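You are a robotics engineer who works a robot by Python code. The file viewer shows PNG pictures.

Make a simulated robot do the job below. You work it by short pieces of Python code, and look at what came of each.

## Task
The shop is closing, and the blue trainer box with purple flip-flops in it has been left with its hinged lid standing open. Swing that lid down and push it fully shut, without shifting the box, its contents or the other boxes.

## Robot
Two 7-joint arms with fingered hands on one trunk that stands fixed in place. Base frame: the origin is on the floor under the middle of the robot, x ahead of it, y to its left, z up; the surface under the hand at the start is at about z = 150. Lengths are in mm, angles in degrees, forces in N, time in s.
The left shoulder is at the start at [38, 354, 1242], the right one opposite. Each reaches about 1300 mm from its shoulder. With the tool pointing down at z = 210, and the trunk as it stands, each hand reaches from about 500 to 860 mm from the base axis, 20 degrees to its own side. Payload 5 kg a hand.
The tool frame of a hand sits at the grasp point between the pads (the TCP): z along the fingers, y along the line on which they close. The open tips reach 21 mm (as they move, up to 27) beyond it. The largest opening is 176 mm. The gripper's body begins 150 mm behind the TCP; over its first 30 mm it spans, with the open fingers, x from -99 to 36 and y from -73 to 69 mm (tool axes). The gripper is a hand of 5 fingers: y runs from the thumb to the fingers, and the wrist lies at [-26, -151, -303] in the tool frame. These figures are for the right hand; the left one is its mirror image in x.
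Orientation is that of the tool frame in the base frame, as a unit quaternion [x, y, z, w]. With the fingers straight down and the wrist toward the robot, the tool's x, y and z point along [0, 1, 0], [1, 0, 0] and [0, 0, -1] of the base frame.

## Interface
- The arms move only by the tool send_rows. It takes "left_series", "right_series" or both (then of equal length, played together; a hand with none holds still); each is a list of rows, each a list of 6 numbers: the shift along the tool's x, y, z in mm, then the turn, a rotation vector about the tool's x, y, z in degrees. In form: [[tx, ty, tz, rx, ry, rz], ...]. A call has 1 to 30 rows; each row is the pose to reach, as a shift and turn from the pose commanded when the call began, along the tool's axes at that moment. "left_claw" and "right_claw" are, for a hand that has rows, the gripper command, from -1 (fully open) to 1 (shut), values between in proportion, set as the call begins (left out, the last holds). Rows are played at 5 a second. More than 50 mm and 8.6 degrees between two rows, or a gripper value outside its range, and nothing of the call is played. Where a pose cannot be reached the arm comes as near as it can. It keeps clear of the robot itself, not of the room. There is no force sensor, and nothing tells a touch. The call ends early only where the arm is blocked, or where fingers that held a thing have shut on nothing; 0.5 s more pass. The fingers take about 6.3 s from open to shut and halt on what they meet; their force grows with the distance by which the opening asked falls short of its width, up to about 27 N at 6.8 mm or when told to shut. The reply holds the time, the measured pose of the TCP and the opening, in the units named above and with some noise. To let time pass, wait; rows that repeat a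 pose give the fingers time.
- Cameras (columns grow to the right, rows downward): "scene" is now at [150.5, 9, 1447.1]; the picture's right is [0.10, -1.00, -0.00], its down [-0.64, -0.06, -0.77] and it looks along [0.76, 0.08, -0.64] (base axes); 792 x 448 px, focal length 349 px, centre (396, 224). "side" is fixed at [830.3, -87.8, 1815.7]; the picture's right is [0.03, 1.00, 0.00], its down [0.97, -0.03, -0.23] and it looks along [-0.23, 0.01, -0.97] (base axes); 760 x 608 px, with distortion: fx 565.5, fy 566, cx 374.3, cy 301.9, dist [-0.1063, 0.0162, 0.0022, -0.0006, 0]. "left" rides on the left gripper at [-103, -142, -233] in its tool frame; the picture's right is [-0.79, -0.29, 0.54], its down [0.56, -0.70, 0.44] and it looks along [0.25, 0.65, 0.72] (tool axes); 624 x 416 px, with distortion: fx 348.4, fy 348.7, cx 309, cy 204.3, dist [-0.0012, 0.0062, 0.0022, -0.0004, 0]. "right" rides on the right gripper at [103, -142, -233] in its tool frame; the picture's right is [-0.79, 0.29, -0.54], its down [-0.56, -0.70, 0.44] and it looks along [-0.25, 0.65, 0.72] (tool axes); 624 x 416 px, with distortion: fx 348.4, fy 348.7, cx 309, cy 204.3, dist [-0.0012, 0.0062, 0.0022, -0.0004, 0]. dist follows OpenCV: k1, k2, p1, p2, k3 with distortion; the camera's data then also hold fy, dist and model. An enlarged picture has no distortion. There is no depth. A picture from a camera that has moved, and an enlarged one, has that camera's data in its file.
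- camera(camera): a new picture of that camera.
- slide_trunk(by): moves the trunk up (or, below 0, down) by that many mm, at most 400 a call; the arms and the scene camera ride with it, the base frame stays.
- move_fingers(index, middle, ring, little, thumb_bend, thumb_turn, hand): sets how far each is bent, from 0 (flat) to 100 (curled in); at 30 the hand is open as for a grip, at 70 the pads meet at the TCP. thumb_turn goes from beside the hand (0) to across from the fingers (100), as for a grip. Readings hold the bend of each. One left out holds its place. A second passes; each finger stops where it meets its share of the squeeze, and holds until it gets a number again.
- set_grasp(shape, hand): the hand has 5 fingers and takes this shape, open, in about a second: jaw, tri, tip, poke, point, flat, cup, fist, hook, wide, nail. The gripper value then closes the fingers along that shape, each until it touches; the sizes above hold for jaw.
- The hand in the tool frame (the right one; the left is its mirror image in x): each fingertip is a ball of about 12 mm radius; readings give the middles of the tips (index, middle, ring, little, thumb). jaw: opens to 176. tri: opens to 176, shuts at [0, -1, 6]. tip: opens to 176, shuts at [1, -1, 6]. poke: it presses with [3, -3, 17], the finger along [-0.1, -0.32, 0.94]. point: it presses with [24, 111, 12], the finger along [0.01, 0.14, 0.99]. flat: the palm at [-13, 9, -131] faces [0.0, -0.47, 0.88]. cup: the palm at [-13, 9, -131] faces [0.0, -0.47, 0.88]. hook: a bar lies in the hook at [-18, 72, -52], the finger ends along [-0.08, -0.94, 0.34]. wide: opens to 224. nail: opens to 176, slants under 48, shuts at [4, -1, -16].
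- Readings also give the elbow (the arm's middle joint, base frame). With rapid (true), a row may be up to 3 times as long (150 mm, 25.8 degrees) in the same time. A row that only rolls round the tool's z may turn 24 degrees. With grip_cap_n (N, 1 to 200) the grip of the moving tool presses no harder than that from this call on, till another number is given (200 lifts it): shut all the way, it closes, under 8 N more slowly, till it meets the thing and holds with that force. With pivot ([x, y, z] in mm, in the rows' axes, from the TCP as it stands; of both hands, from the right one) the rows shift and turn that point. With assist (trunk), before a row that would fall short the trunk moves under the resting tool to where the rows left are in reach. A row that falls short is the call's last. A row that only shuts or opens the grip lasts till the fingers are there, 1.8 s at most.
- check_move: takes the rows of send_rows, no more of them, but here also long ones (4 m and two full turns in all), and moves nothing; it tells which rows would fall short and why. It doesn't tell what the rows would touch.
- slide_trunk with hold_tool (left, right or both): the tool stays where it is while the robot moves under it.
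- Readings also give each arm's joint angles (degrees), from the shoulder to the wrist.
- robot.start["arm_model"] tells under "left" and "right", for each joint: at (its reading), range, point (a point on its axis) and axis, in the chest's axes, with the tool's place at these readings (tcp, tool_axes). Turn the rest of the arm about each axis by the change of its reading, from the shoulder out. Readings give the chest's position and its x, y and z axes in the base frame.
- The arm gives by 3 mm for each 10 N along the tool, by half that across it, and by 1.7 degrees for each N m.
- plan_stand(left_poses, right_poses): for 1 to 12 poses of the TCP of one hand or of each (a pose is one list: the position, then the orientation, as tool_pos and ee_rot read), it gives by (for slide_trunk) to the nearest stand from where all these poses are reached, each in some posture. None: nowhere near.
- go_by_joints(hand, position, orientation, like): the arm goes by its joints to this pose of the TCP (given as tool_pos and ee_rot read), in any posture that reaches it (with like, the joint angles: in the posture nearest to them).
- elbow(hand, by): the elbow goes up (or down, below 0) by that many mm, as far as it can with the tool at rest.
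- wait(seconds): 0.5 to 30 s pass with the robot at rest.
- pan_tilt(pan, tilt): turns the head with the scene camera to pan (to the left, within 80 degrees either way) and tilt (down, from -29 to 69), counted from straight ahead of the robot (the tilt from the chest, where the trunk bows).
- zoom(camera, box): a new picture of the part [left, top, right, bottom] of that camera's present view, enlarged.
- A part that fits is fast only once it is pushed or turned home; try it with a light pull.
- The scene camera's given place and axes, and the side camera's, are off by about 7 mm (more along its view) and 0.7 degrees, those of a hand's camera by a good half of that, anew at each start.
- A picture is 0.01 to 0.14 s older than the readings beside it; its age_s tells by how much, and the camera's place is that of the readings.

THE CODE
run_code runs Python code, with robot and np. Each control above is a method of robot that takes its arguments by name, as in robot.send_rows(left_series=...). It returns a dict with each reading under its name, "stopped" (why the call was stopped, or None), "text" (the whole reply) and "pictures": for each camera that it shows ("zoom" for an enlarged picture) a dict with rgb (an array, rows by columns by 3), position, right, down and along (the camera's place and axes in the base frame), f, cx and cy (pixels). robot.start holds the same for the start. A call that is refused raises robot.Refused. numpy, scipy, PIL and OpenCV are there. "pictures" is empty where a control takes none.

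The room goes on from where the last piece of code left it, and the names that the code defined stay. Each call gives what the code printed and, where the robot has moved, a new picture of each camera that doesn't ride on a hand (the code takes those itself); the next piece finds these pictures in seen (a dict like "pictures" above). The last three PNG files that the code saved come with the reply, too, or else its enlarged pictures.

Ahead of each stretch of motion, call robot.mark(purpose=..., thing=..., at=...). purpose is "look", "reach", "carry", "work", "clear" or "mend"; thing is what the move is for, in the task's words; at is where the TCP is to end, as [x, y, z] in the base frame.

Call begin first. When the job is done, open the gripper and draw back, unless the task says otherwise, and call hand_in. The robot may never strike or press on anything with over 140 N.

Request:
begin()

```text
The code runs in /workdir/runs/start0.
time: 0.0
left_tool_pos: [726.3, 242.5, 1143.2]
left_ee_rot: [0.707, 0.708, 0.0, 0.0]
left_grip_width: 175.6
left_shape: jaw
left_bend: [30.0, 30.0, 30.0, 30.0, 30.0, 97.0]
left_fingertips: [[-11.4, 100.1, 5.6], [19.0, 99.3, 7.6], [48.1, 101.2, 0.3], [75.0, 98.1, -32.0], [0.5, -101.6, 3.8]]
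left_joint angles: [77.7, 32.5, -41.5, 117.2, 53.0, -116.6, 56.0]
left_elbow: [460.4, 602.7, 1146.0]
right_tool_pos: [741.4, -434.8, 1085.6]
right_ee_rot: [0.707, 0.707, -0.002, 0.0]
right_grip_width: 175.2
right_shape: jaw
right_bend: [30.0, 30.0, 30.0, 30.0, 30.0, 97.0]
right_fingertips: [[11.0, 100.4, 6.1], [-19.6, 99.5, 6.5], [-48.0, 100.9, -0.5], [-74.4, 97.5, -30.9], [0.0, -101.5, 4.6]]
right_joint angles: [61.5, 48.2, -25.9, 117.0, 54.2, -106.4, 38.4]
right_elbow: [344.6, -716.6, 1084.7]
trunk travel left (down, up): [-401.0, 400.0]
chest position: [35.4, 0.1, 1241.7]
chest axes: [[0.9965, -0.0003, -0.0839], [0.0003, 1.0, 0.0], [0.0839, 0.0, 0.9965]]
head pan, tilt: [5.7, 39.0]
at 0 s; pictures: scene, side
```

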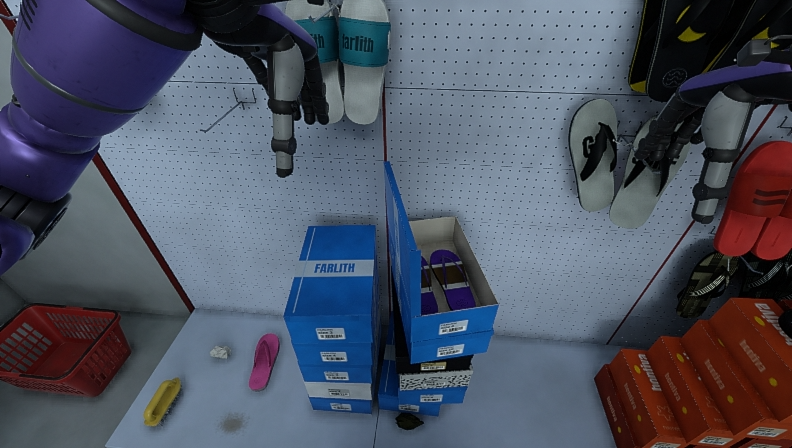

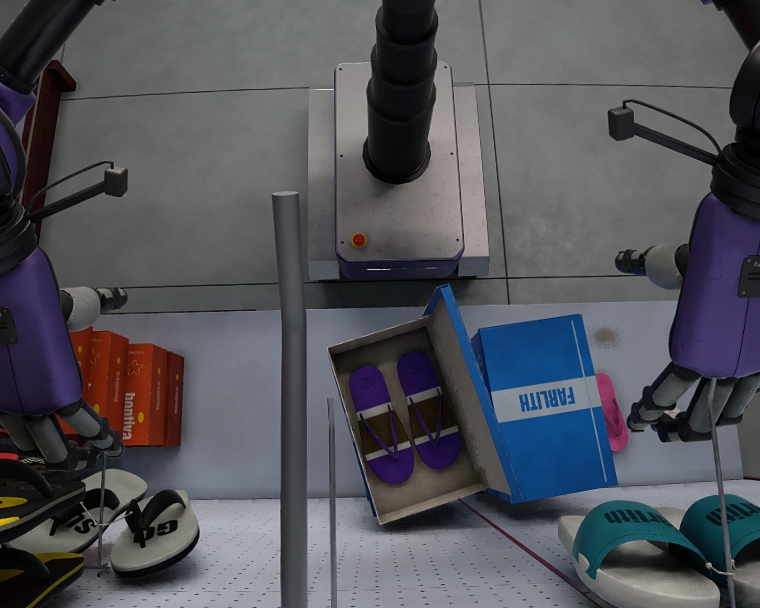

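```python
from PIL import Image
print(robot.start.keys())
for k,v in robot.start['pictures'].items():
    print(k,{a:b for a,b in v.items() if a!='rgb'})
z1=robot.zoom(camera='scene',box=[340,140,540,380])
z2=robot.zoom(camera='side',box=[300,260,580,540])
for z in (z1,z2):
    print({a:(b if a!='rgb' else b.shape) for a,b in z['pictures']['zoom'].items()})
print(robot.start['arm_model'])
```

```text
dict_keys(['stopped', 'text', 'time', 'left_tool_pos', 'left_ee_rot', 'left_grip_width', 'left_shape', 'left_bend', 'left_fingertips', 'left_joint angles', 'left_elbow', 'right_tool_pos', 'right_ee_rot', 'right_grip_width', 'right_shape', 'right_bend', 'right_fingertips', 'right_joint angles', 'right_elbow', 'trunk travel left (down, up)', 'chest position', 'chest axes', 'head pan, tilt', 'pictures', 'arm_model'])
scene {'position': array([ 150.5,    9. , 1447.1]), 'right': array([ 0.0982, -0.9952, -0.0014]), 'down': array([-0.6374, -0.0618, -0.768 ]), 'along': array([ 0.7642,  0.0763, -0.6404]), 'f': 348.9, 'cx': 396.0, 'cy': 224.0, 'age_s': 0.038}
right {'position': array([ 600.5, -330.8, 1318.1]), 'right': array([ 0.2867, -0.7897,  0.5422]), 'down': array([-0.703 , -0.558 , -0.4411]), 'along': array([ 0.6509, -0.2547, -0.7151]), 'f': 348.4, 'cx': 309.0, 'cy': 204.3, 'fy': 348.7, 'dist': array([-0.0012,  0.0062,  0.0022, -0.0004,  0.    ]), 'model': 'radial', 'age_s': 0.052}
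left {'position': array([ 583.1,  137.5, 1373.7]), 'right': array([-0.2865, -0.7908, -0.5409]), 'down': array([-0.7027,  0.5573, -0.4424]), 'along': array([ 0.6512,  0.2533, -0.7154]), 'f': 348.4, 'cx': 309.0, 'cy': 204.3, 'fy': 348.7, 'dist': array([-0.0012,  0.0062,  0.0022, -0.0004,  0.    ]), 'model': 'radial', 'age_s': 0.025}
side {'position': array([ 830.3,  -87.8, 1815.7]), 'right': array([0.0292, 0.9996, 0.    ]), 'down': array([ 0.9723, -0.0284, -0.2321]), 'along': array([-0.232 ,  0.0068, -0.9727]), 'f': 565.5, 'cx': 374.3, 'cy': 301.9, 'fy': 566.0, 'dist': array([-0.1063,  0.0162,  0.0022, -0.0006,  0.    ]), 'model': 'radial', 'age_s': 0.1}
{'position': array([ 150.5,    9. , 1447.1]), 'right': array([ 0.0982, -0.9952, -0.0014]), 'down': array([-0.6374, -0.0618, -0.768 ]), 'along': array([ 0.7642,  0.0763, -0.6404]), 'f': 651.4, 'cx': 313.9, 'cy': 156.8, 'age_s': 0.038, 'rgb': (448, 792, 3)}
{'position': array([ 830.3,  -87.8, 1815.7]), 'right': array([0.0292, 0.9996, 0.    ]), 'down': array([ 0.9723, -0.0284, -0.2321]), 'along': array([-0.232 ,  0.0068, -0.9727]), 'f': 1191.5, 'cx': 235.6, 'cy': 89.9, 'age_s': 0.1, 'rgb': (607, 760, 3)}
{'left': {'at': [77.72, 32.53, -41.46, 117.18, 52.97, -116.58, 56.02], 'range': [[-66.0, 170.0], [-23.0, 147.0], [-147.0, 147.0], [2.0, 144.0], [-164.0, 164.0], [-115.0, 115.0], [-172.0, 172.0]], 'point': [[2.1, 268.4, -0.6], [2.1, 354.1, -0.6], [125.8, 434.7, -25.7], [432.8, 602.1, -59.8], [477.8, 500.8, 44.2], [498.3, 268.3, 253.2], [535.6, 268.3, 212.7]], 'axis': [[0.0, -1.0, 0.0], [0.1986, 0.0, 0.9801], [-0.8263, -0.5378, 0.1675], [0.2635, -0.6318, -0.729], [-0.0654, 0.7422, -0.667], [-0.6096, -0.5589, -0.5622], [-0.6772, -0.0014, 0.7358]], 'slides': [False, False, False, False, False, False, False], 'tcp': [678.0, 242.5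, -33.2], 'tool_axes': [[-0.0009, 1.0, 0.0011], [0.9952, 0.0008, 0.098], [0.098, 0.0012, -0.9952]]}, 'right': {'at': [61.49, 48.24, -25.9, 116.97, 54.22, -106.43, 38.42], 'range': [[-66.0, 170.0], [-23.0, 147.0], [-147.0, 147.0], [2.0, 144.0], [-164.0, 164.0], [-115.0, 115.0], [-172.0, 172.0]], 'point': [[2.1, -268.4, -0.6], [2.1, -354.1, -0.6], [90.4, -465.9, -46.9], [322.4, -715.8, -131.4], [406.9, -647.3, -25.2], [520.4, -460.1, 198.9], [557.6, -460.2, 158.4]], 'axis': [[0.0, -1.0, 0.0], [-0.4646, 0.0, -0.8855], [0.5898, -0.7459, -0.3094], [-0.3913, -0.5991, 0.6985], [0.3622, 0.5975, 0.7154], [0.4575, -0.7826, 0.4221], [0.6764, -0.0017, -0.7365]], 'slides': [False, False, False, False, False, False, False], 'tcp': [699.8, -434.5, -87.7], 'tool_axes': [[0.0002, 1.0, -0.0021], [0.9953, 0.0, 0.097], [0.097, -0.0022, -0.9953]]}}
at 0 s; pictures: 002_zoom.png, 003_zoom.png
```

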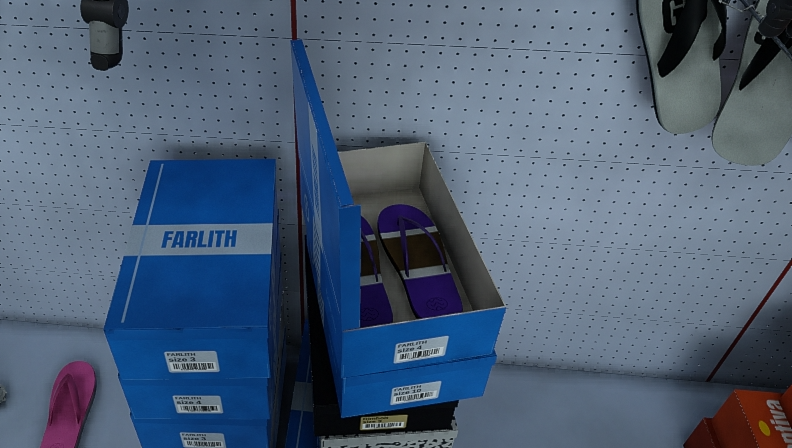

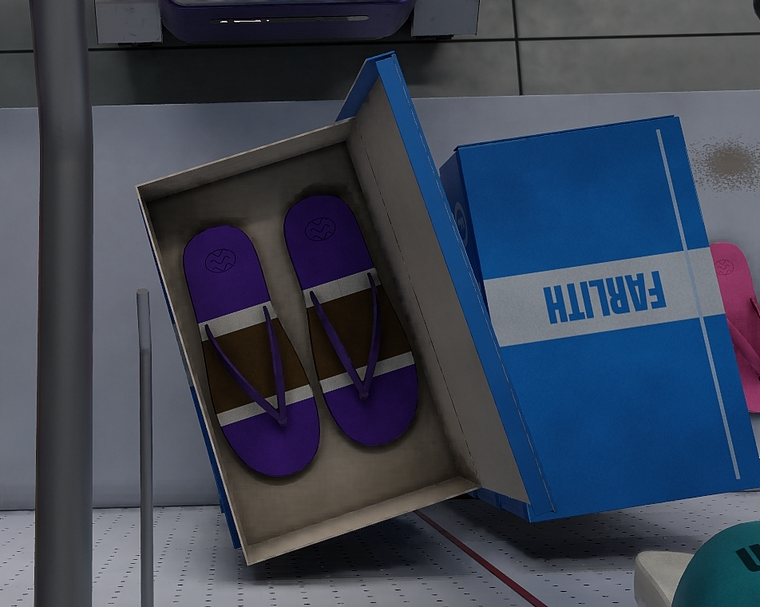

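```python
P0=robot.start['pictures']
Image.fromarray(P0['left']['rgb']).resize((1248,832),Image.LANCZOS).save('l.png')
Image.fromarray(P0['right']['rgb']).resize((1248,832),Image.LANCZOS).save('r.png')
Z1=z1['pictures']['zoom'];Z2=z2['pictures']['zoom']
```

```text
at 0 s; pictures: l.png, r.png
```

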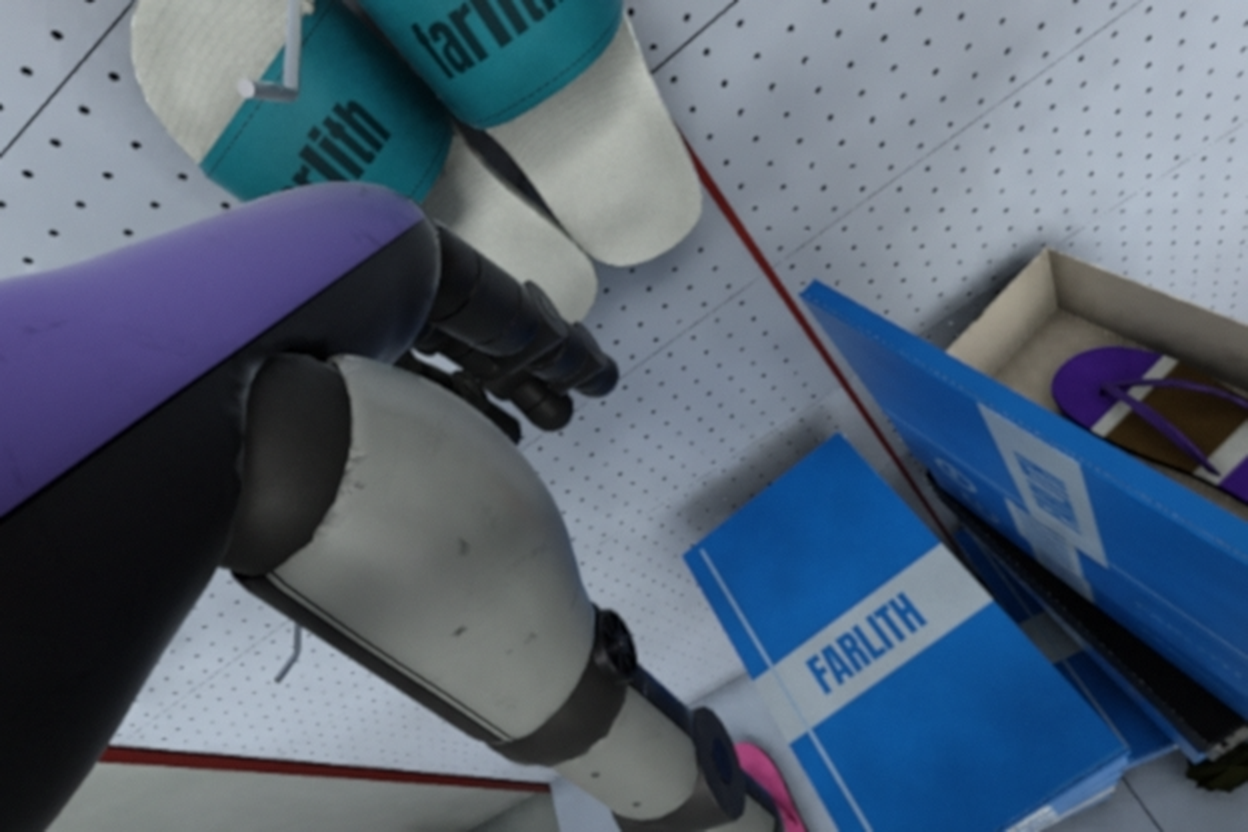

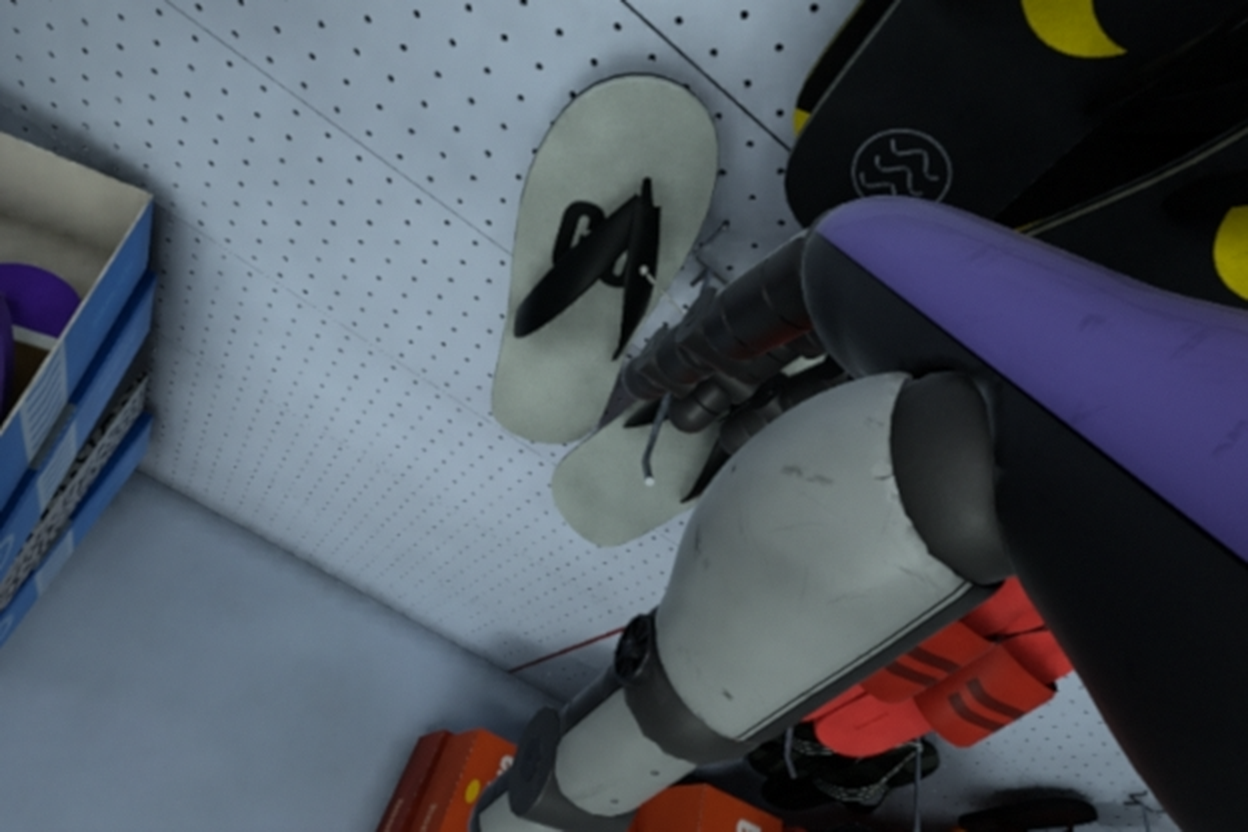

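```python
Z3=robot.zoom(camera='scene',box=[370,235,520,345])['pictures']['zoom']
Z4=robot.zoom(camera='scene',box=[350,150,480,250])['pictures']['zoom']
Z5=robot.zoom(camera='side',box=[400,270,520,370])['pictures']['zoom']
```

```text
at 0 s; pictures: 004_zoom.png, 005_zoom.png, 006_zoom.png
```

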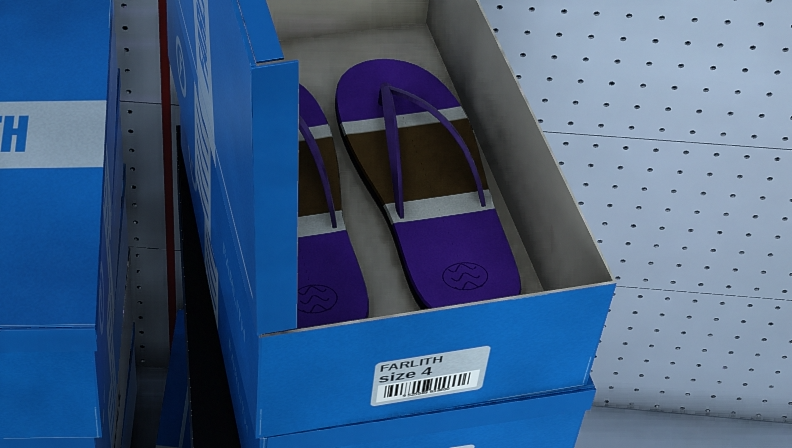

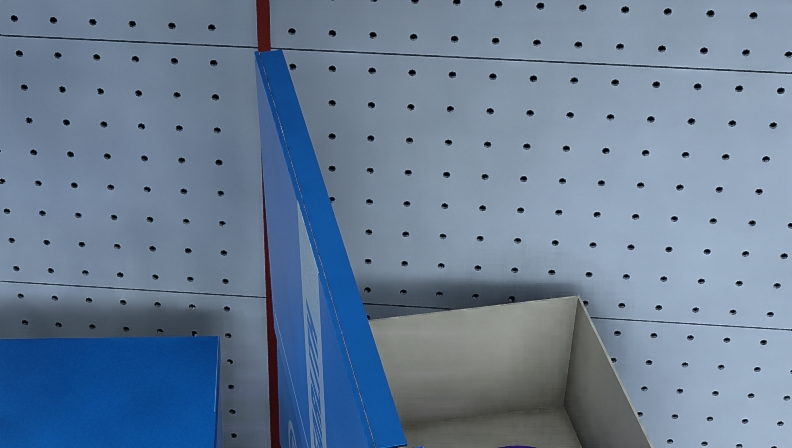

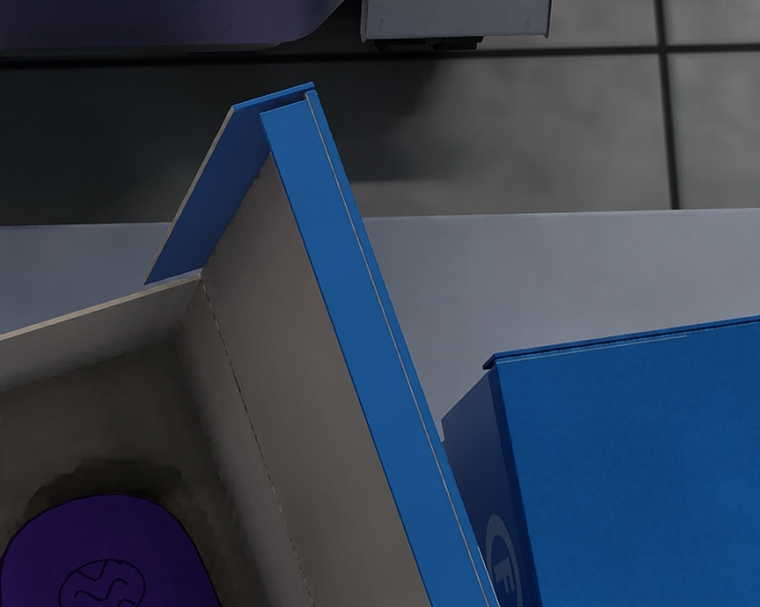

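```python
import cv2
from scipy.spatial.transform import Rotation as Rot
np.set_printoptions(precision=1,suppress=True)
def ray(c,u,v):
    if 'dist' in c:
        K=np.array([[c['f'],0,c['cx']],[0,c.get('fy',c['f']),c['cy']],[0,0,1]])
        x,y=cv2.undistortPoints(np.array([[[u,v]]],float),K,np.array(c['dist']))[0,0]
    else:
        x=(u-c['cx'])/c['f'];y=(v-c['cy'])/c['f']
    d=x*np.array(c['right'])+y*np.array(c['down'])+np.array(c['along'])
    return np.array(c['position'],float),d/np.linalg.norm(d)
def tri(*obs):
    A=np.zeros((3,3));b=np.zeros(3);rs=[ray(*o) for o in obs]
    for p,d in rs:
        M=np.eye(3)-np.outer(d,d);A+=M;b+=M@p
    X=np.linalg.solve(A,b)
    return X,[round(float(np.linalg.norm(np.cross(X-p,d))),1) for p,d in rs]
def proj(c,X):
    X=np.atleast_2d(np.array(X,float))-c['position']
    q=np.stack([X@c['right'],X@c['down'],X@c['along']],1)
    K=np.array([[c['f'],0,c['cx']],[0,c.get('fy',c['f']),c['cy']],[0,0,1]])
    uv,_=cv2.projectPoints(q,np.zeros(3),np.zeros(3),K,np.array(c.get('dist',np.zeros(5)),float))
    return uv[:,0]
def onz(c,u,v,z):
    p,d=ray(c,u,v);return p+d*(z-p[2])/d[2]
L0=P0['left'];R0=P0['right'];S0=P0['scene'];T0=P0['side']
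pts={
'near right rim':[(Z3,615,282),(Z2,136,186)],
'far right rim':[(Z4,578,296),(Z2,247,565),(L0,1047/2,248/2),(R0,153/2,195/2)],
'near hinge':[(Z3,260,335),(Z5,202,273)],
'lid near top outer':[(Z3,252,65),(Z5,316,91)],
'lid near flap corner':[(Z3,298,61),(Z5,233,106)],
'lid near lip corner':[(Z3,284,58),(Z5,261,114)],
'lid far top outer':[(Z4,256,52),(Z2,556,513),(L0,801/2,296/2)],
'lid far lip':[(Z4,282,50),(Z2,530,521),(L0,815/2,281/2)],
'left box far right':[(Z1,275,159),(L0,838/2,434/2)],
'left box far left':[(Z1,151,160),(L0,685/2,555/2),(T0,618,486)],
'left box near left':[(Z1,105,329),(Z2,679,117)],
'left box near right':[(Z1,267,326),(Z2,458,147),(L0,1128/2,750/2)],
}
X={}
for k,o in pts.items():
    X[k],e=tri(*o);print(k,X[k],e)
```

```text
near right rim [ 668.6 -172.6  792.7] [3.3, 3.3]
far right rim [976.8 -84.9 796.1] [3.6, 3.4, 4.0, 1.2]
near hinge [614.1  22.2 792.1] [1.4, 1.4]
lid near top outer [612.2  31.  997.8] [1.0, 1.0]
lid near flap corner [615.7  10.2 998.8] [0.8, 0.8]
lid near lip corner [617.8  16.9 998.2] [1.1, 1.1]
lid far top outer [921.1 116.9 998.7] [4.5, 3.1, 6.9]
lid far lip [926.1 102.  997.4] [5.1, 2.8, 6.7]
left box far right [937.6 151.7 777.3] [1.6, 1.6]
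left box far left [933.5 354.  757.3] [4.3, 8.9, 5.0]
left box near left [614.4 321.6 754.2] [0.9, 0.9]
left box near right [633.7 116.1 760.2] [0.9, 4.1, 4.8]
at 0 s; pictures: none, as the robot has not moved
```

```python
Z6=robot.zoom(camera='scene',box=[360,295,520,435])['pictures']['zoom']
Z7=robot.zoom(camera='side',box=[450,440,550,520])['pictures']['zoom']
Z8=robot.zoom(camera='right',box=[0,60,200,340])['pictures']['zoom']
```

```text
at 0 s; pictures: 007_zoom.png, 008_zoom.png, 009_zoom.png
```

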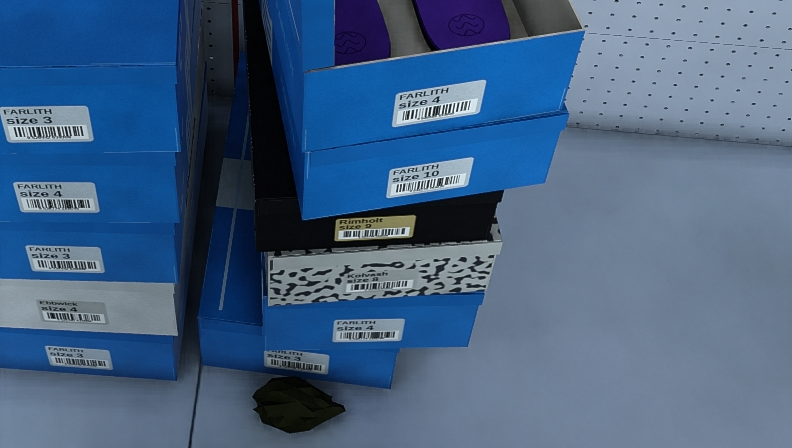

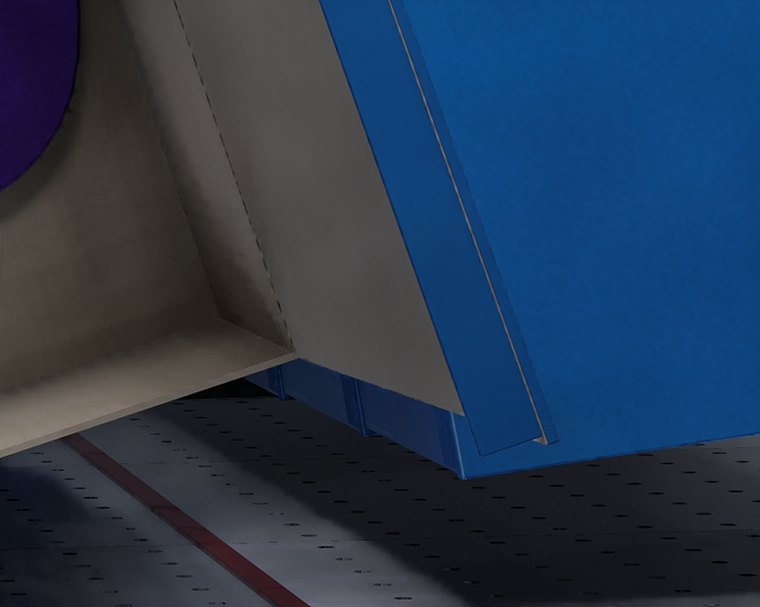

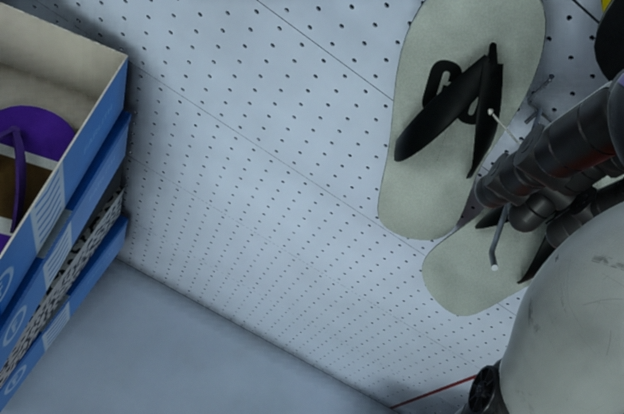

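```python
h=(793-150)/6
for n,(a,b),z in [('top bottom',((304,151),(563,104)),793-h),('2nd bottom',((303,219),(545,182)),793-2*h),('black bottom',((257,251),(492,231)),793-3*h),('patt bottom',((269,305),(486,291)),793-4*h),('blue bottom',((266,348),(469,346)),793-5*h),('lowest bottom',((201,366),(390,389)),150)]:
    A=onz(Z6,*a,z);B=onz(Z6,*b,z);d=A-B
    print(n,A,B,np.linalg.norm(d).round(),np.degrees(np.arctan2(-d[0],d[1])).round(1))
print('wall foot',onz(S0,195,309,150),onz(S0,606,345,150),onz(T0,250,498,150),onz(T0,700,480,150))
print('far hinge',onz(Z7,297,356,793))
print('lid far top',tri((Z4,256,52),(Z7,559,441),(L0,801/2,296/2)),tri((Z4,282,50),(Z7,481,456),(L0,815/2,281/2)))
print('slide bottom',tri((S0,362,124),(L0,640/2,262/2)))
print('slide bottom2',tri((S0,333,122),(L0,575/2,320/2)))
print('hook left lower tip',tri((S0,202,130),(L0,279/2,680/2)))
print('hook slides tip',tri((T0,714,380),(L0,246/2,89/2)))
def onx(c,u,v,x):
    p,d=ray(c,u,v);return p+d*(x-p[0])/d[0]
for x in (750,780,800): print(x,onx(T0,331,400,x),onx(T0,286,194,x))
```

```text
top bottom [617.6  19.  685.8] [ 678.3 -180.6  685.8] 209.0 16.9
2nd bottom [621.4  17.3 578.7] [ 674.2 -183.7  578.7] 208.0 14.7
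black bottom [645.1  57.5 471.5] [ 684.8 -154.4  471.5] 216.0 10.6
patt bottom [647.1  46.2 364.3] [ 681.2 -162.7  364.3] 212.0 9.3
blue bottom [652.2  49.  257.2] [ 674.6 -158.8  257.2] 209.0 6.1
lowest bottom [671.2 122.6 150. ] [667.6 -86.  150. ] 209.0 -1.0
wall foot [1017.1 1004.7  150. ] [1011.2 -768.7  150. ] [ 993.8 -445.5  150. ] [997.4 866.8 150. ]
far hinge [925.6 110.7 793. ]
lid far top (array([920.1, 117.2, 999.7]), [4.2, 3.5, 6.8]) (array([ 922.8,  102.9, 1000.3]), [4.2, 2.7, 6.1])
slide bottom (array([ 933.8,  177.8, 1093.4]), [9.1, 9.1])
slide bottom2 (array([ 899.2,  231.4, 1113.3]), [2.4, 2.4])
hook left lower tip (array([ 784.7,  471.8, 1133.2]), [3.4, 3.4])
hook slides tip (array([ 794.2,  215.6, 1331.6]), [0.5, 0.5])
750 [ 750.  -179.9  569.9] [ 750.  -115.3 1639.7]
780 [ 780.  -145.5 1035.4] [ 780.  -105.  1705.4]
800 [ 800.  -122.5 1345.6] [ 800.   -98.2 1749.3]
at 0 s; pictures: none, as the robot has not moved
```

```python
H0=np.array([614.,22,793]); a=np.radians(15.8)
U=np.array([np.cos(a),np.sin(a),0]); W=np.array([np.sin(a),-np.cos(a),0]); ZZ=np.array([0,0,1.])
def lid(th):
    t=np.radians(th); return W*np.cos(t)+ZZ*np.sin(t), -W*np.sin(t)+ZZ*np.cos(t)   # radial, outward normal
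Rdown=Rot.from_matrix(np.array([[0,1,0],[1,0,0],[0,0,-1.]]).T)
ft=np.array([0,0.883,0.469])
def ori(head,pitch,roll):
    return Rot.from_euler('z',head,degrees=True)*Rot.from_euler('y',pitch-28,degrees=True)*Rdown*Rot.from_rotvec(ft*np.radians(-roll))
print('palm normal',ori(-25,28,45).apply([0,-.47,.88]).round(2).tolist())
tips=np.array([[-15,180,-37],[19,186,-34],[50,180,-38],[85,150,-55.]])
def pose(th,gap=0,u=185,w=160,tips_=None):
    T=tips if tips_ is None else tips_
    s=np.clip(th/92,0,1)
    R=ori(-25,30,45*s)
    r,n=lid(th)
    Tw=R.apply(T[:4])
    p=H0+U*u+r*w-Tw[1]
    d=((p+Tw-H0)@n).min()
    return p+n*(12+2+gap-d),R
cmd=[np.array(robot.start['left_tool_pos'],float),Rot.from_quat(robot.start['left_ee_rot'])]
def rows(poses,base=None):
    p0,R0_=base or cmd
    return [list(map(float,np.r_[R0_.inv().apply(p-p0),(R0_.inv()*R).as_rotvec(degrees=True)])) for p,R in poses]
def interp(A,B,n,ease=True):
    out=[]
    for i in range(1,n+1):
        s=i/n
        if ease: s=s*s*(3-2*s)
        out.append((A[0]+(B[0]-A[0])*s,A[1]*Rot.from_rotvec((A[1].inv()*B[1]).as_rotvec()*s)))
    return out
pre=pose(92,55)
print(pre[0],pre[0]+pre[1].apply(np.array(robot.start['left_fingertips'])))
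path=[pre]+[pose(t) for t in (92,75,60,45,30,15,0)]+[pose(0,-8)]
for p,R in path: print(p,'wrist',p+R.apply([26,-151,-303]),'cam',p+R.apply([-103,-142,-233]),'mid',p+R.apply(tips[1]))
print(robot.check_move(left_series=rows(path))['text'])
```

```text
palm normal [-0.6, -0.5, -0.62]
[576.8 148.  963.6] [[674.5 126.3 950.8]
 [672.7 149.2 930.8]
 [675.3 176.4 918.3]
 [677.4 217.5 927.4]
 [476.1 155.5 976. ]]
[576.8 148.  963.6] wrist [ 481.8  366.1 1205.8] cam [ 480.9  220.9 1229.2] mid [765.4 166.3 949.7]
[591.8  95.1 965.5] wrist [ 496.7  313.2 1207.8] cam [ 495.8  168.  1231.1] mid [780.4 113.5 951.6]
[605.1  56.1 958.1] wrist [ 511.7  252.3 1219. ] cam [ 499.5  105.9 1225.4] mid [795.   61.6 955.7]
[617.8  23.9 938.2] wrist [ 523.8  199.2 1213.4] cam [ 502.2   54.  1204.3] mid [807.7  17.1 944.6]
[630.3  -2.2 907.1] wrist [ 533.6  150.9 1194.3] cam [ 503.6    9.  1169.6] mid [818.8 -22.2 921. ]
[641.5 -19.3 867.5] wrist [ 540.1  110.8 1164.3] cam [ 502.8  -25.6 1123.9] mid [827.5 -52.9 887.5]
[650.8 -25.2 823.4] wrist [ 542.9   81.3 1127.2] cam [ 499.3  -47.6 1071.6] mid [833.1 -72.9 847.9]
[658.  -19.7 779.5] wrist [ 541.8   63.1 1087.6] cam [ 493.2  -56.6 1017.3] mid [835.6 -81.6 807. ]
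[658.  -19.7 771.5] wrist [ 541.8   63.1 1079.6] cam [ 493.2  -56.6 1009.3] mid [835.6 -81.6 799. ]
every row is in reach
left fingertips at the last pose, as now bent (base frame): [[741.0, -71.0, 761.0], [754.0, -44.0, 760.0], [767.0, -18.0, 767.0], [777.0, 7.0, 799.0], [564.0, 24.0, 770.0]]
at 0 s; pictures: scene, side
```

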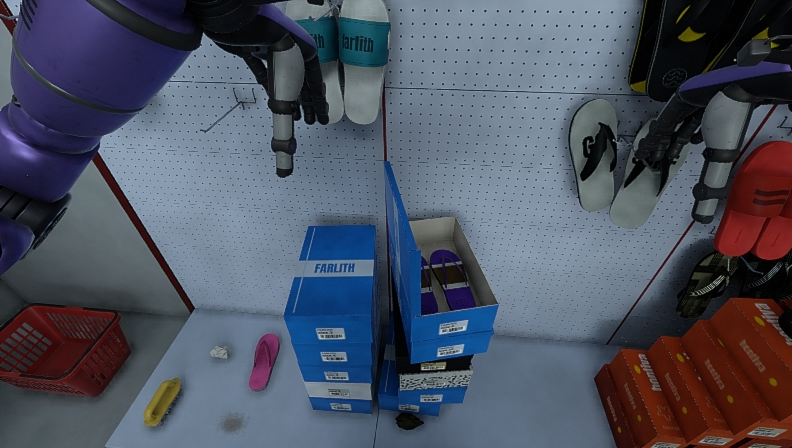

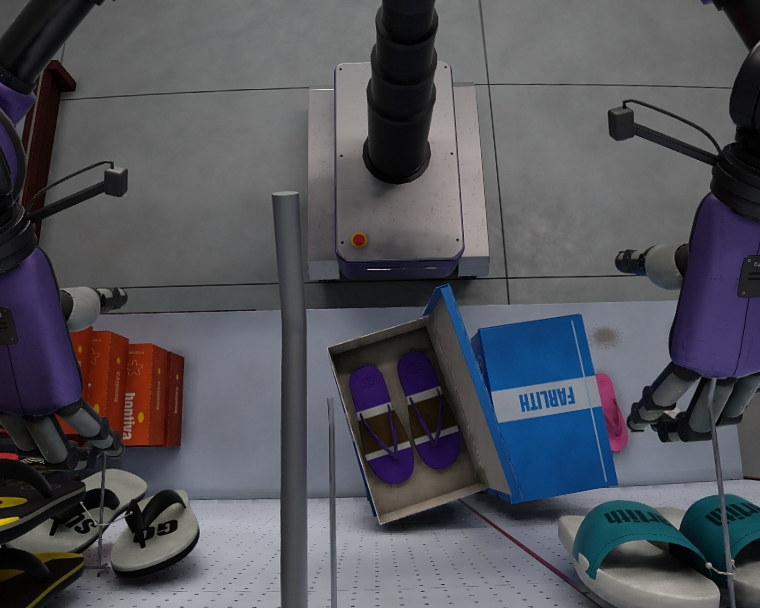

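```python
def send(poses,**k):
    global cmd
    r=robot.send_rows(left_series=rows(poses),**k)
    if r['stopped']: 
        print('STOPPED',r['stopped'])
    cmd=[poses[-1][0].copy(),poses[-1][1]]
    Rm=Rot.from_quat(r['left_ee_rot'])
    print('pos',r['left_tool_pos'],'err',np.array(r['left_tool_pos'])-cmd[0],'rot err',(Rm*cmd[1].inv()).as_rotvec(degrees=True))
    return r
robot.mark(purpose='reach',thing='lid of the blue trainer box',at=[float(x) for x in pre[0]])
r=send(interp(cmd,pre,12))
if not r['stopped']:
    r=robot.set_grasp(shape='flat',hand='left')
print(r['text'])
L1=robot.camera(camera='left')['pictures']['left']
Image.fromarray(L1['rgb']).resize((1248,832),Image.LANCZOS).save('l.png')
```

```text
pos [574.9, 151.4, 963.4] err [-1.9  3.4 -0.2] rot err [-0.1 -0.   0.1]
time: 4.5
left_tool_pos: [574.5, 151.1, 963.2]
left_ee_rot: [0.678, 0.654, -0.289, 0.168]
left_grip_width: 0.0
left_shape: flat
left_bend: [0.0, 3.0, 5.0, 4.0, 32.0, 13.0]
left_fingertips: [[-20.3, 167.9, -42.1], [18.5, 179.1, -27.8], [55.6, 161.3, -31.9], [93.7, 127.3, -57.8], [-80.5, 92.6, -79.4]]
left_joint angles: [46.8, 55.1, -40.5, 136.7, 63.7, -70.0, 77.9]
left_elbow: [267.7, 749.0, 1037.1]
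right_tool_pos: [741.6, -435.0, 1083.4]
right_ee_rot: [0.707, 0.707, -0.003, 0.0]
right_grip_width: 175.2
right_shape: jaw
right_bend: [30.0, 30.0, 30.0, 30.0, 30.0, 97.0]
right_fingertips: [[11.0, 100.4, 6.1], [-19.6, 99.5, 6.5], [-48.0, 100.9, -0.5], [-74.4, 97.5, -30.9], [0.0, -101.5, 4.6]]
right_joint angles: [61.5, 48.2, -26.0, 116.9, 54.2, -106.5, 38.4]
right_elbow: [344.6, -716.6, 1084.7]
trunk travel left (down, up): [-401.0, 400.0]
chest position: [35.2, 0.1, 1241.8]
chest axes: [[0.9965, -0.0003, -0.0837], [0.0003, 1.0, -0.0001], [0.0837, 0.0, 0.9965]]
head pan, tilt: [5.7, 39.0]
at 5 s; pictures: scene, side, l.png
```

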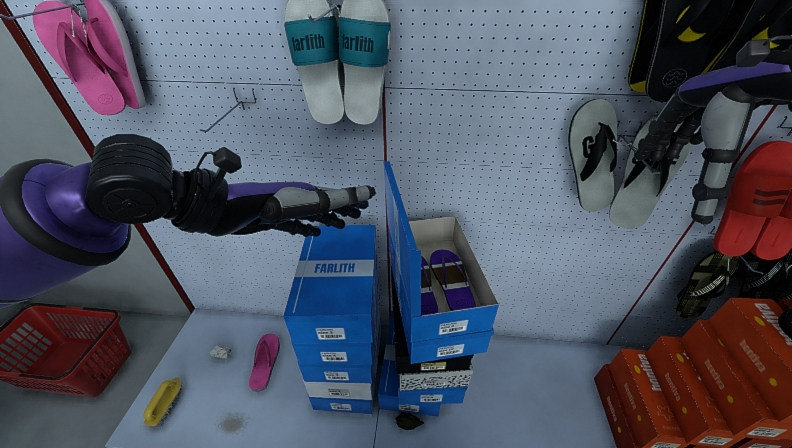

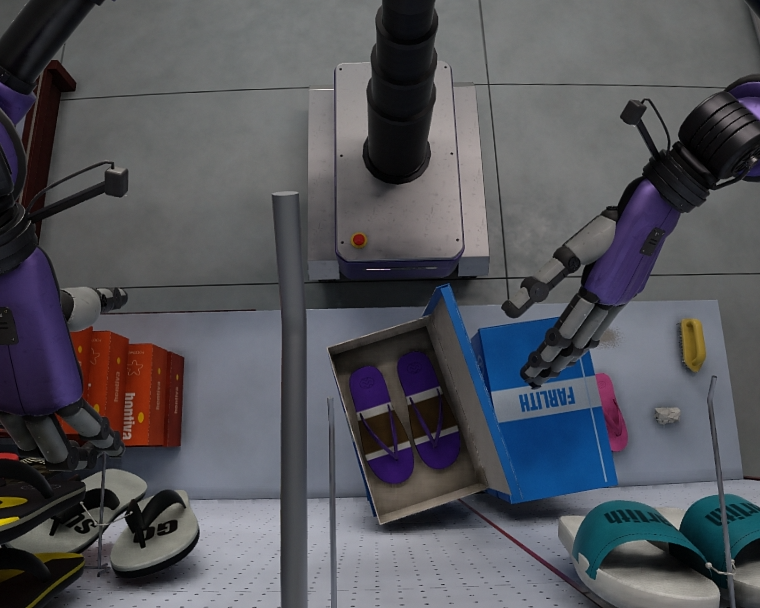

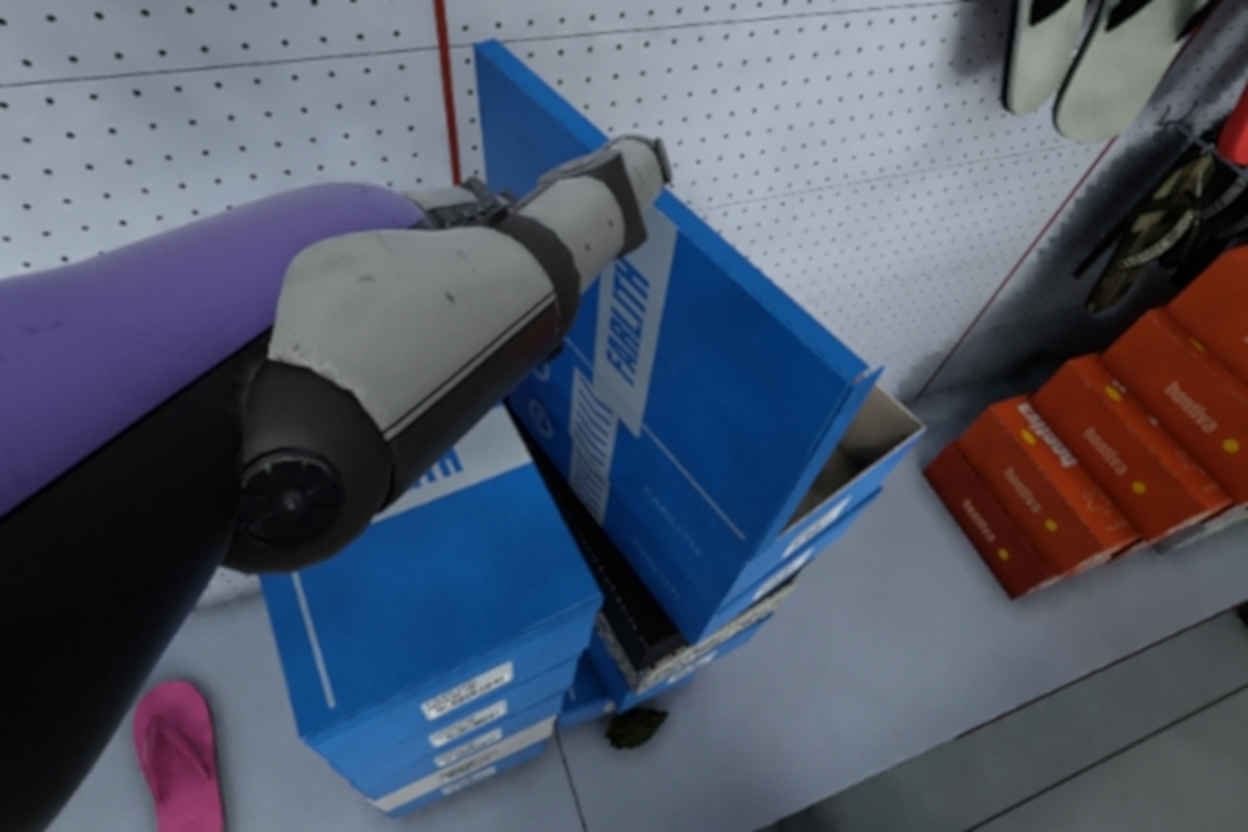

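```python
print(tri((Z3,615,282),(Z2,136,186),(L1,925/2,428/2)))
print(tri((Z3,260,335),(Z5,202,273),(L1,750/2,561/2)))
print(tri((Z3,252,65),(Z5,316,91),(L1,853/2,383/2)))
print(tri((Z4,256,52),(Z7,559,441),(L0,801/2,296/2),(L1,474/2,44/2)))
tips5=np.array(r['left_fingertips']);tips=tips5[:4]
pm=np.array(r['left_tool_pos']);Rm=Rot.from_quat(r['left_ee_rot'])
Tw=pm+Rm.apply(tips5);print(Tw);print(proj(seen['scene'],Tw),proj(seen['side'],Tw))
for th in (92,75,60,45,30,15,0):
    p,R=pose(th);rr,n=lid(th)
    Q=p+R.apply(tips5)-H0
    print(th,np.stack([Q@U,Q@rr,Q@n],1).round().tolist())
```

```text
(array([ 667.6, -172.6,  789.4]), [4.5, 3.2, 3.1])
(array([611.9,  22.3, 790.6]), [2.9, 2.5, 4.1])
(array([610.4,  31.1, 995.9]), [2.8, 1.8, 3.5])
(array([922.2, 118.9, 995.5]), [6.9, 1.9, 6.3, 4.4])
[[ 747.6  145.9  983.1]
 [ 755.2  166.9  946.5]
 [ 737.5  200.3  929.7]
 [ 707.6  249.1  931.6]
 [ 681.2  127.5 1060.2]]
[[360.9 209.1]
 [353.4 219.3]
 [338.1 229. ]
 [313.4 235.7]
 [361.7 198.5]] [[530.2 373.7]
 [537.6 380.7]
 [554.3 369.8]
 [582.5 349.9]
 [527.7 319.7]]
92 [[172.0, 196.0, 14.0], [185.0, 160.0, 33.0], [177.0, 144.0, 71.0], [162.0, 148.0, 126.0], [103.0, 273.0, 12.0]]
75 [[168.0, 198.0, 14.0], [185.0, 160.0, 25.0], [181.0, 137.0, 59.0], [170.0, 128.0, 114.0], [93.0, 267.0, 31.0]]
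60 [[164.0, 197.0, 14.0], [185.0, 160.0, 18.0], [185.0, 131.0, 47.0], [176.0, 112.0, 100.0], [84.0, 255.0, 45.0]]
45 [[161.0, 195.0, 17.0], [185.0, 160.0, 14.0], [188.0, 126.0, 38.0], [182.0, 97.0, 87.0], [76.0, 239.0, 58.0]]
30 [[157.0, 192.0, 22.0], [185.0, 160.0, 14.0], [191.0, 123.0, 32.0], [187.0, 85.0, 75.0], [69.0, 219.0, 68.0]]
15 [[154.0, 187.0, 26.0], [185.0, 160.0, 14.0], [194.0, 121.0, 25.0], [192.0, 76.0, 61.0], [62.0, 199.0, 71.0]]
0 [[152.0, 182.0, 29.0], [185.0, 160.0, 14.0], [196.0, 120.0, 19.0], [196.0, 70.0, 46.0], [56.0, 180.0, 69.0]]
at 5 s; pictures: none, as the robot has not moved
```

```python
c=robot.camera(camera='side');print(c['text'])
if 'left_fingertips' in c: tips5=np.array(c['left_fingertips']);tips=tips5[:4]
H0=np.array([613.,22,791.5])
def wv(th): return 160-25*np.clip(th/70,0,1)
def P(th,gap=0): return pose(th,gap,w=wv(th))
ths=[89,85,80,75,70,65,60,55,50,45,40,35,30,25,20,16,12,9,6.5,4.5,3,2.2]
c0=P(92,0)
app=[(cmd[0]+(c0[0]-cmd[0])*s,c0[1]) for s in (0.1,0.32,0.6,0.83,1.0)]
swing=app+[P(t) for t in ths]
for th in (92,75,60,45,30,15,0):
    p,R=P(th);rr,n=lid(th)
    Q=p+R.apply(tips5)-H0
    print(th,np.stack([Q@U,Q@rr,Q@n],1).round().tolist())
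print(len(swing),robot.check_move(left_series=rows(swing))['text'])
```

```text
taken
92 [[172.0, 171.0, 14.0], [185.0, 135.0, 33.0], [177.0, 119.0, 71.0], [162.0, 123.0, 126.0], [103.0, 248.0, 12.0]]
75 [[168.0, 173.0, 14.0], [185.0, 135.0, 25.0], [181.0, 112.0, 59.0], [170.0, 103.0, 114.0], [93.0, 242.0, 31.0]]
60 [[164.0, 176.0, 14.0], [185.0, 139.0, 18.0], [185.0, 109.0, 47.0], [176.0, 90.0, 100.0], [84.0, 234.0, 45.0]]
45 [[161.0, 179.0, 17.0], [185.0, 144.0, 14.0], [188.0, 110.0, 38.0], [182.0, 81.0, 87.0], [76.0, 223.0, 58.0]]
30 [[157.0, 181.0, 22.0], [185.0, 149.0, 14.0], [191.0, 112.0, 32.0], [187.0, 75.0, 75.0], [69.0, 208.0, 68.0]]
15 [[154.0, 182.0, 26.0], [185.0, 155.0, 14.0], [194.0, 116.0, 25.0], [192.0, 71.0, 61.0], [62.0, 193.0, 71.0]]
0 [[152.0, 182.0, 29.0], [185.0, 160.0, 14.0], [196.0, 120.0, 19.0], [196.0, 70.0, 46.0], [56.0, 180.0, 69.0]]
27 every row is in reach
left fingertips at the last pose, as now bent (base frame): [[806.0, -110.0, 826.0], [831.0, -80.0, 810.0], [831.0, -38.0, 815.0], [818.0, 10.0, 841.0], [714.0, -134.0, 866.0]]
at 5 s; pictures: scene, side
```

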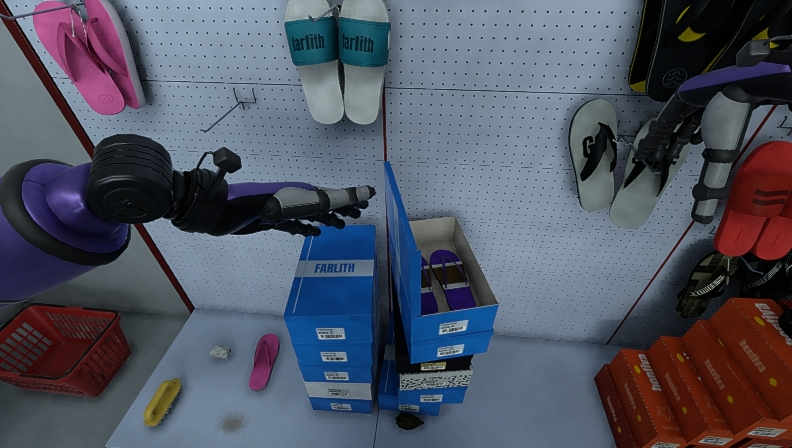

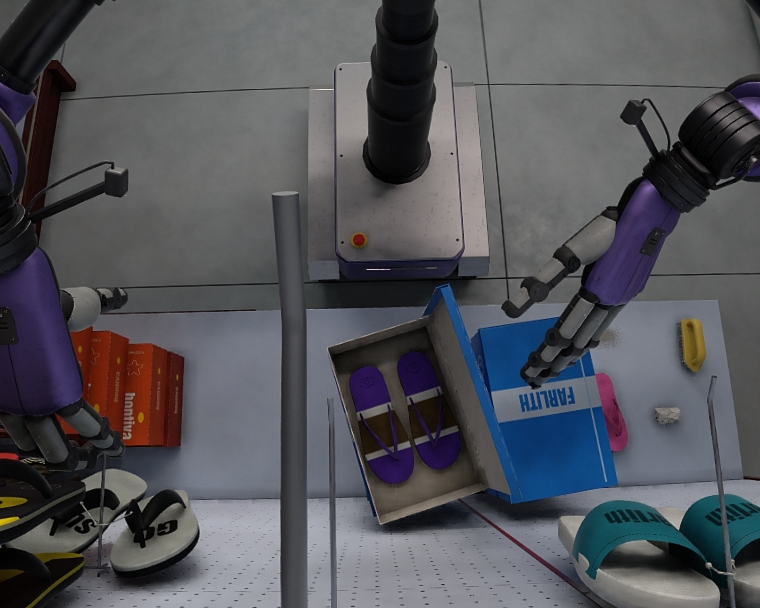

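```python
Xt,e=tri((seen['side'],510,309),(seen['scene'],369,193),(L1,648/2,168/2));print(Xt,e)
tt=Rm.inv().apply(Xt-pm);print(tt)
for th in (92,80,70,60,45,30,15,0):
    p,R=P(th);rr,n=lid(th);Q=p+R.apply(tt)-H0;print(th,round(Q@U),round(Q@rr),round(Q@n))
robot.zoom(camera='side',box=[470,230,650,400]);robot.zoom(camera='scene',box=[270,160,420,260]);
```

```text
[ 672.2  109.3 1075. ] [9.4, 4.7, 7.0]
[-103.7   83.1  -78.2]
92 90 263 -4
80 81 260 13
70 74 254 26
60 67 250 37
45 57 238 52
30 48 223 65
15 40 206 70
0 34 191 68
at 5 s; pictures: 019_zoom.png, 020_zoom.png
```

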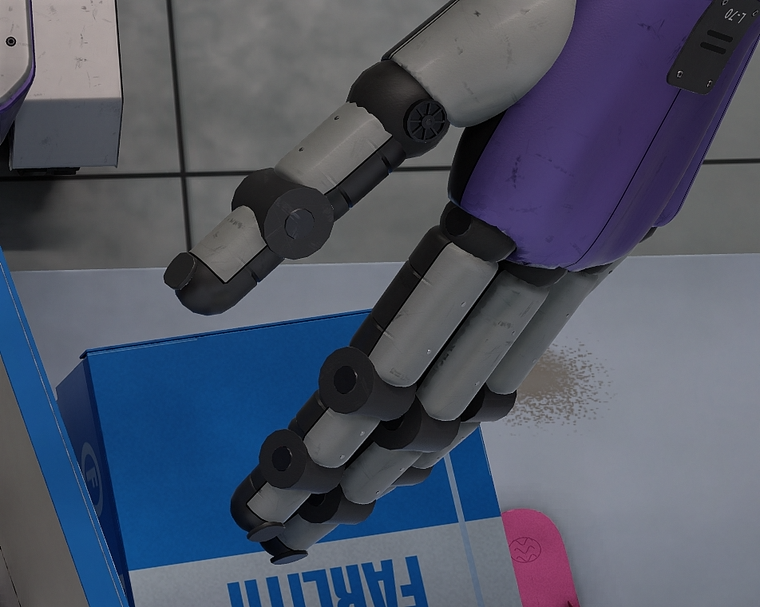

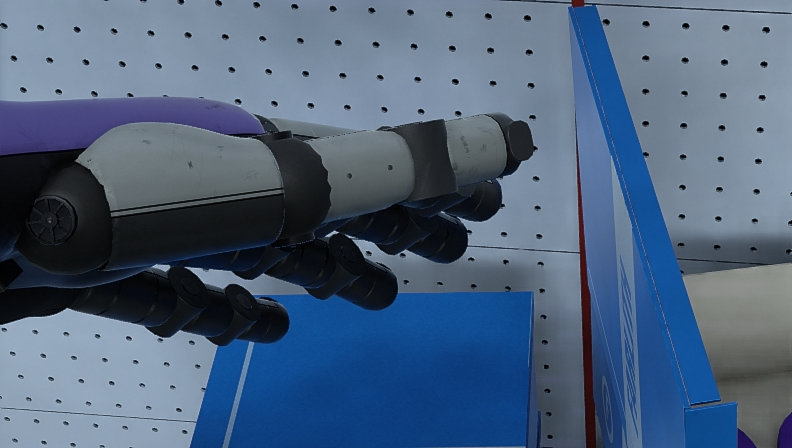

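```python
robot.mark(purpose='work',thing='lid of the blue trainer box',at=[float(x) for x in swing[-1][0]])
r=send(swing);print(r['text'])
pm=np.array(r['left_tool_pos']);Rm=Rot.from_quat(r['left_ee_rot']);print(pm+Rm.apply(np.array(r['left_fingertips'])))
L2=robot.camera(camera='left')['pictures']['left']
Image.fromarray(L2['rgb']).resize((1248,832),Image.LANCZOS).save('l.png')
A1=robot.zoom(camera='scene',box=[390,270,520,350])['pictures']['zoom'];Image.fromarray(A1['rgb']).save('a.png')
B1=robot.zoom(camera='right',box=[0,60,160,240])['pictures']['zoom'];Image.fromarray(B1['rgb']).save('b.png')
```

```text
pos [659.8, -20.0, 789.8] err [-2.8  2.8 -0.6] rot err [ 0.2 -0.1  0.1]
time: 10.3
left_tool_pos: [659.8, -20.0, 789.8]
left_ee_rot: [0.84, 0.542, -0.015, -0.011]
left_grip_width: 0.0
left_shape: flat
left_bend: [0.0, 0.0, 0.0, 0.0, 70.0, 0.0]
left_fingertips: [[-19.8, 168.6, -42.8], [19.1, 184.4, -33.6], [56.8, 171.0, -41.7], [96.1, 131.9, -63.1], [-71.5, 99.7, -82.0]]
left_joint angles: [63.5, 22.2, -73.7, 113.8, 34.8, -84.8, 57.7]
left_elbow: [450.8, 510.9, 1012.6]
right_tool_pos: [741.6, -435.4, 1083.3]
right_ee_rot: [0.707, 0.707, -0.003, 0.0]
right_grip_width: 175.2
right_shape: jaw
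right_bend: [30.0, 30.0, 30.0, 30.0, 30.0, 97.0]
right_fingertips: [[11.0, 100.4, 6.1], [-19.6, 99.5, 6.5], [-48.0, 100.9, -0.5], [-74.4, 97.5, -30.9], [0.0, -101.5, 4.6]]
right_joint angles: [61.4, 48.2, -26.0, 117.0, 54.2, -106.5, 38.4]
right_elbow: [344.6, -716.6, 1084.7]
left joints allow a turn about the tool's z of: [210.0, -120.0]
trunk travel left (down, up): [-401.0, 400.0]
chest position: [35.3, -0.2, 1242.1]
chest axes: [[0.9965, -0.0001, -0.0837], [0.0002, 1.0, 0.0002], [0.0837, -0.0003, 0.9965]]
head pan, tilt: [5.7, 39.0]
[[ 806.7 -107.6  827. ]
 [ 836.8  -78.7  816.7]
 [ 840.4  -38.8  824.8]
 [ 821.8   13.1  847. ]
 [ 724.2 -126.4  869.2]]
at 10 s; pictures: scene, side, l.png, a.png, b.png
```

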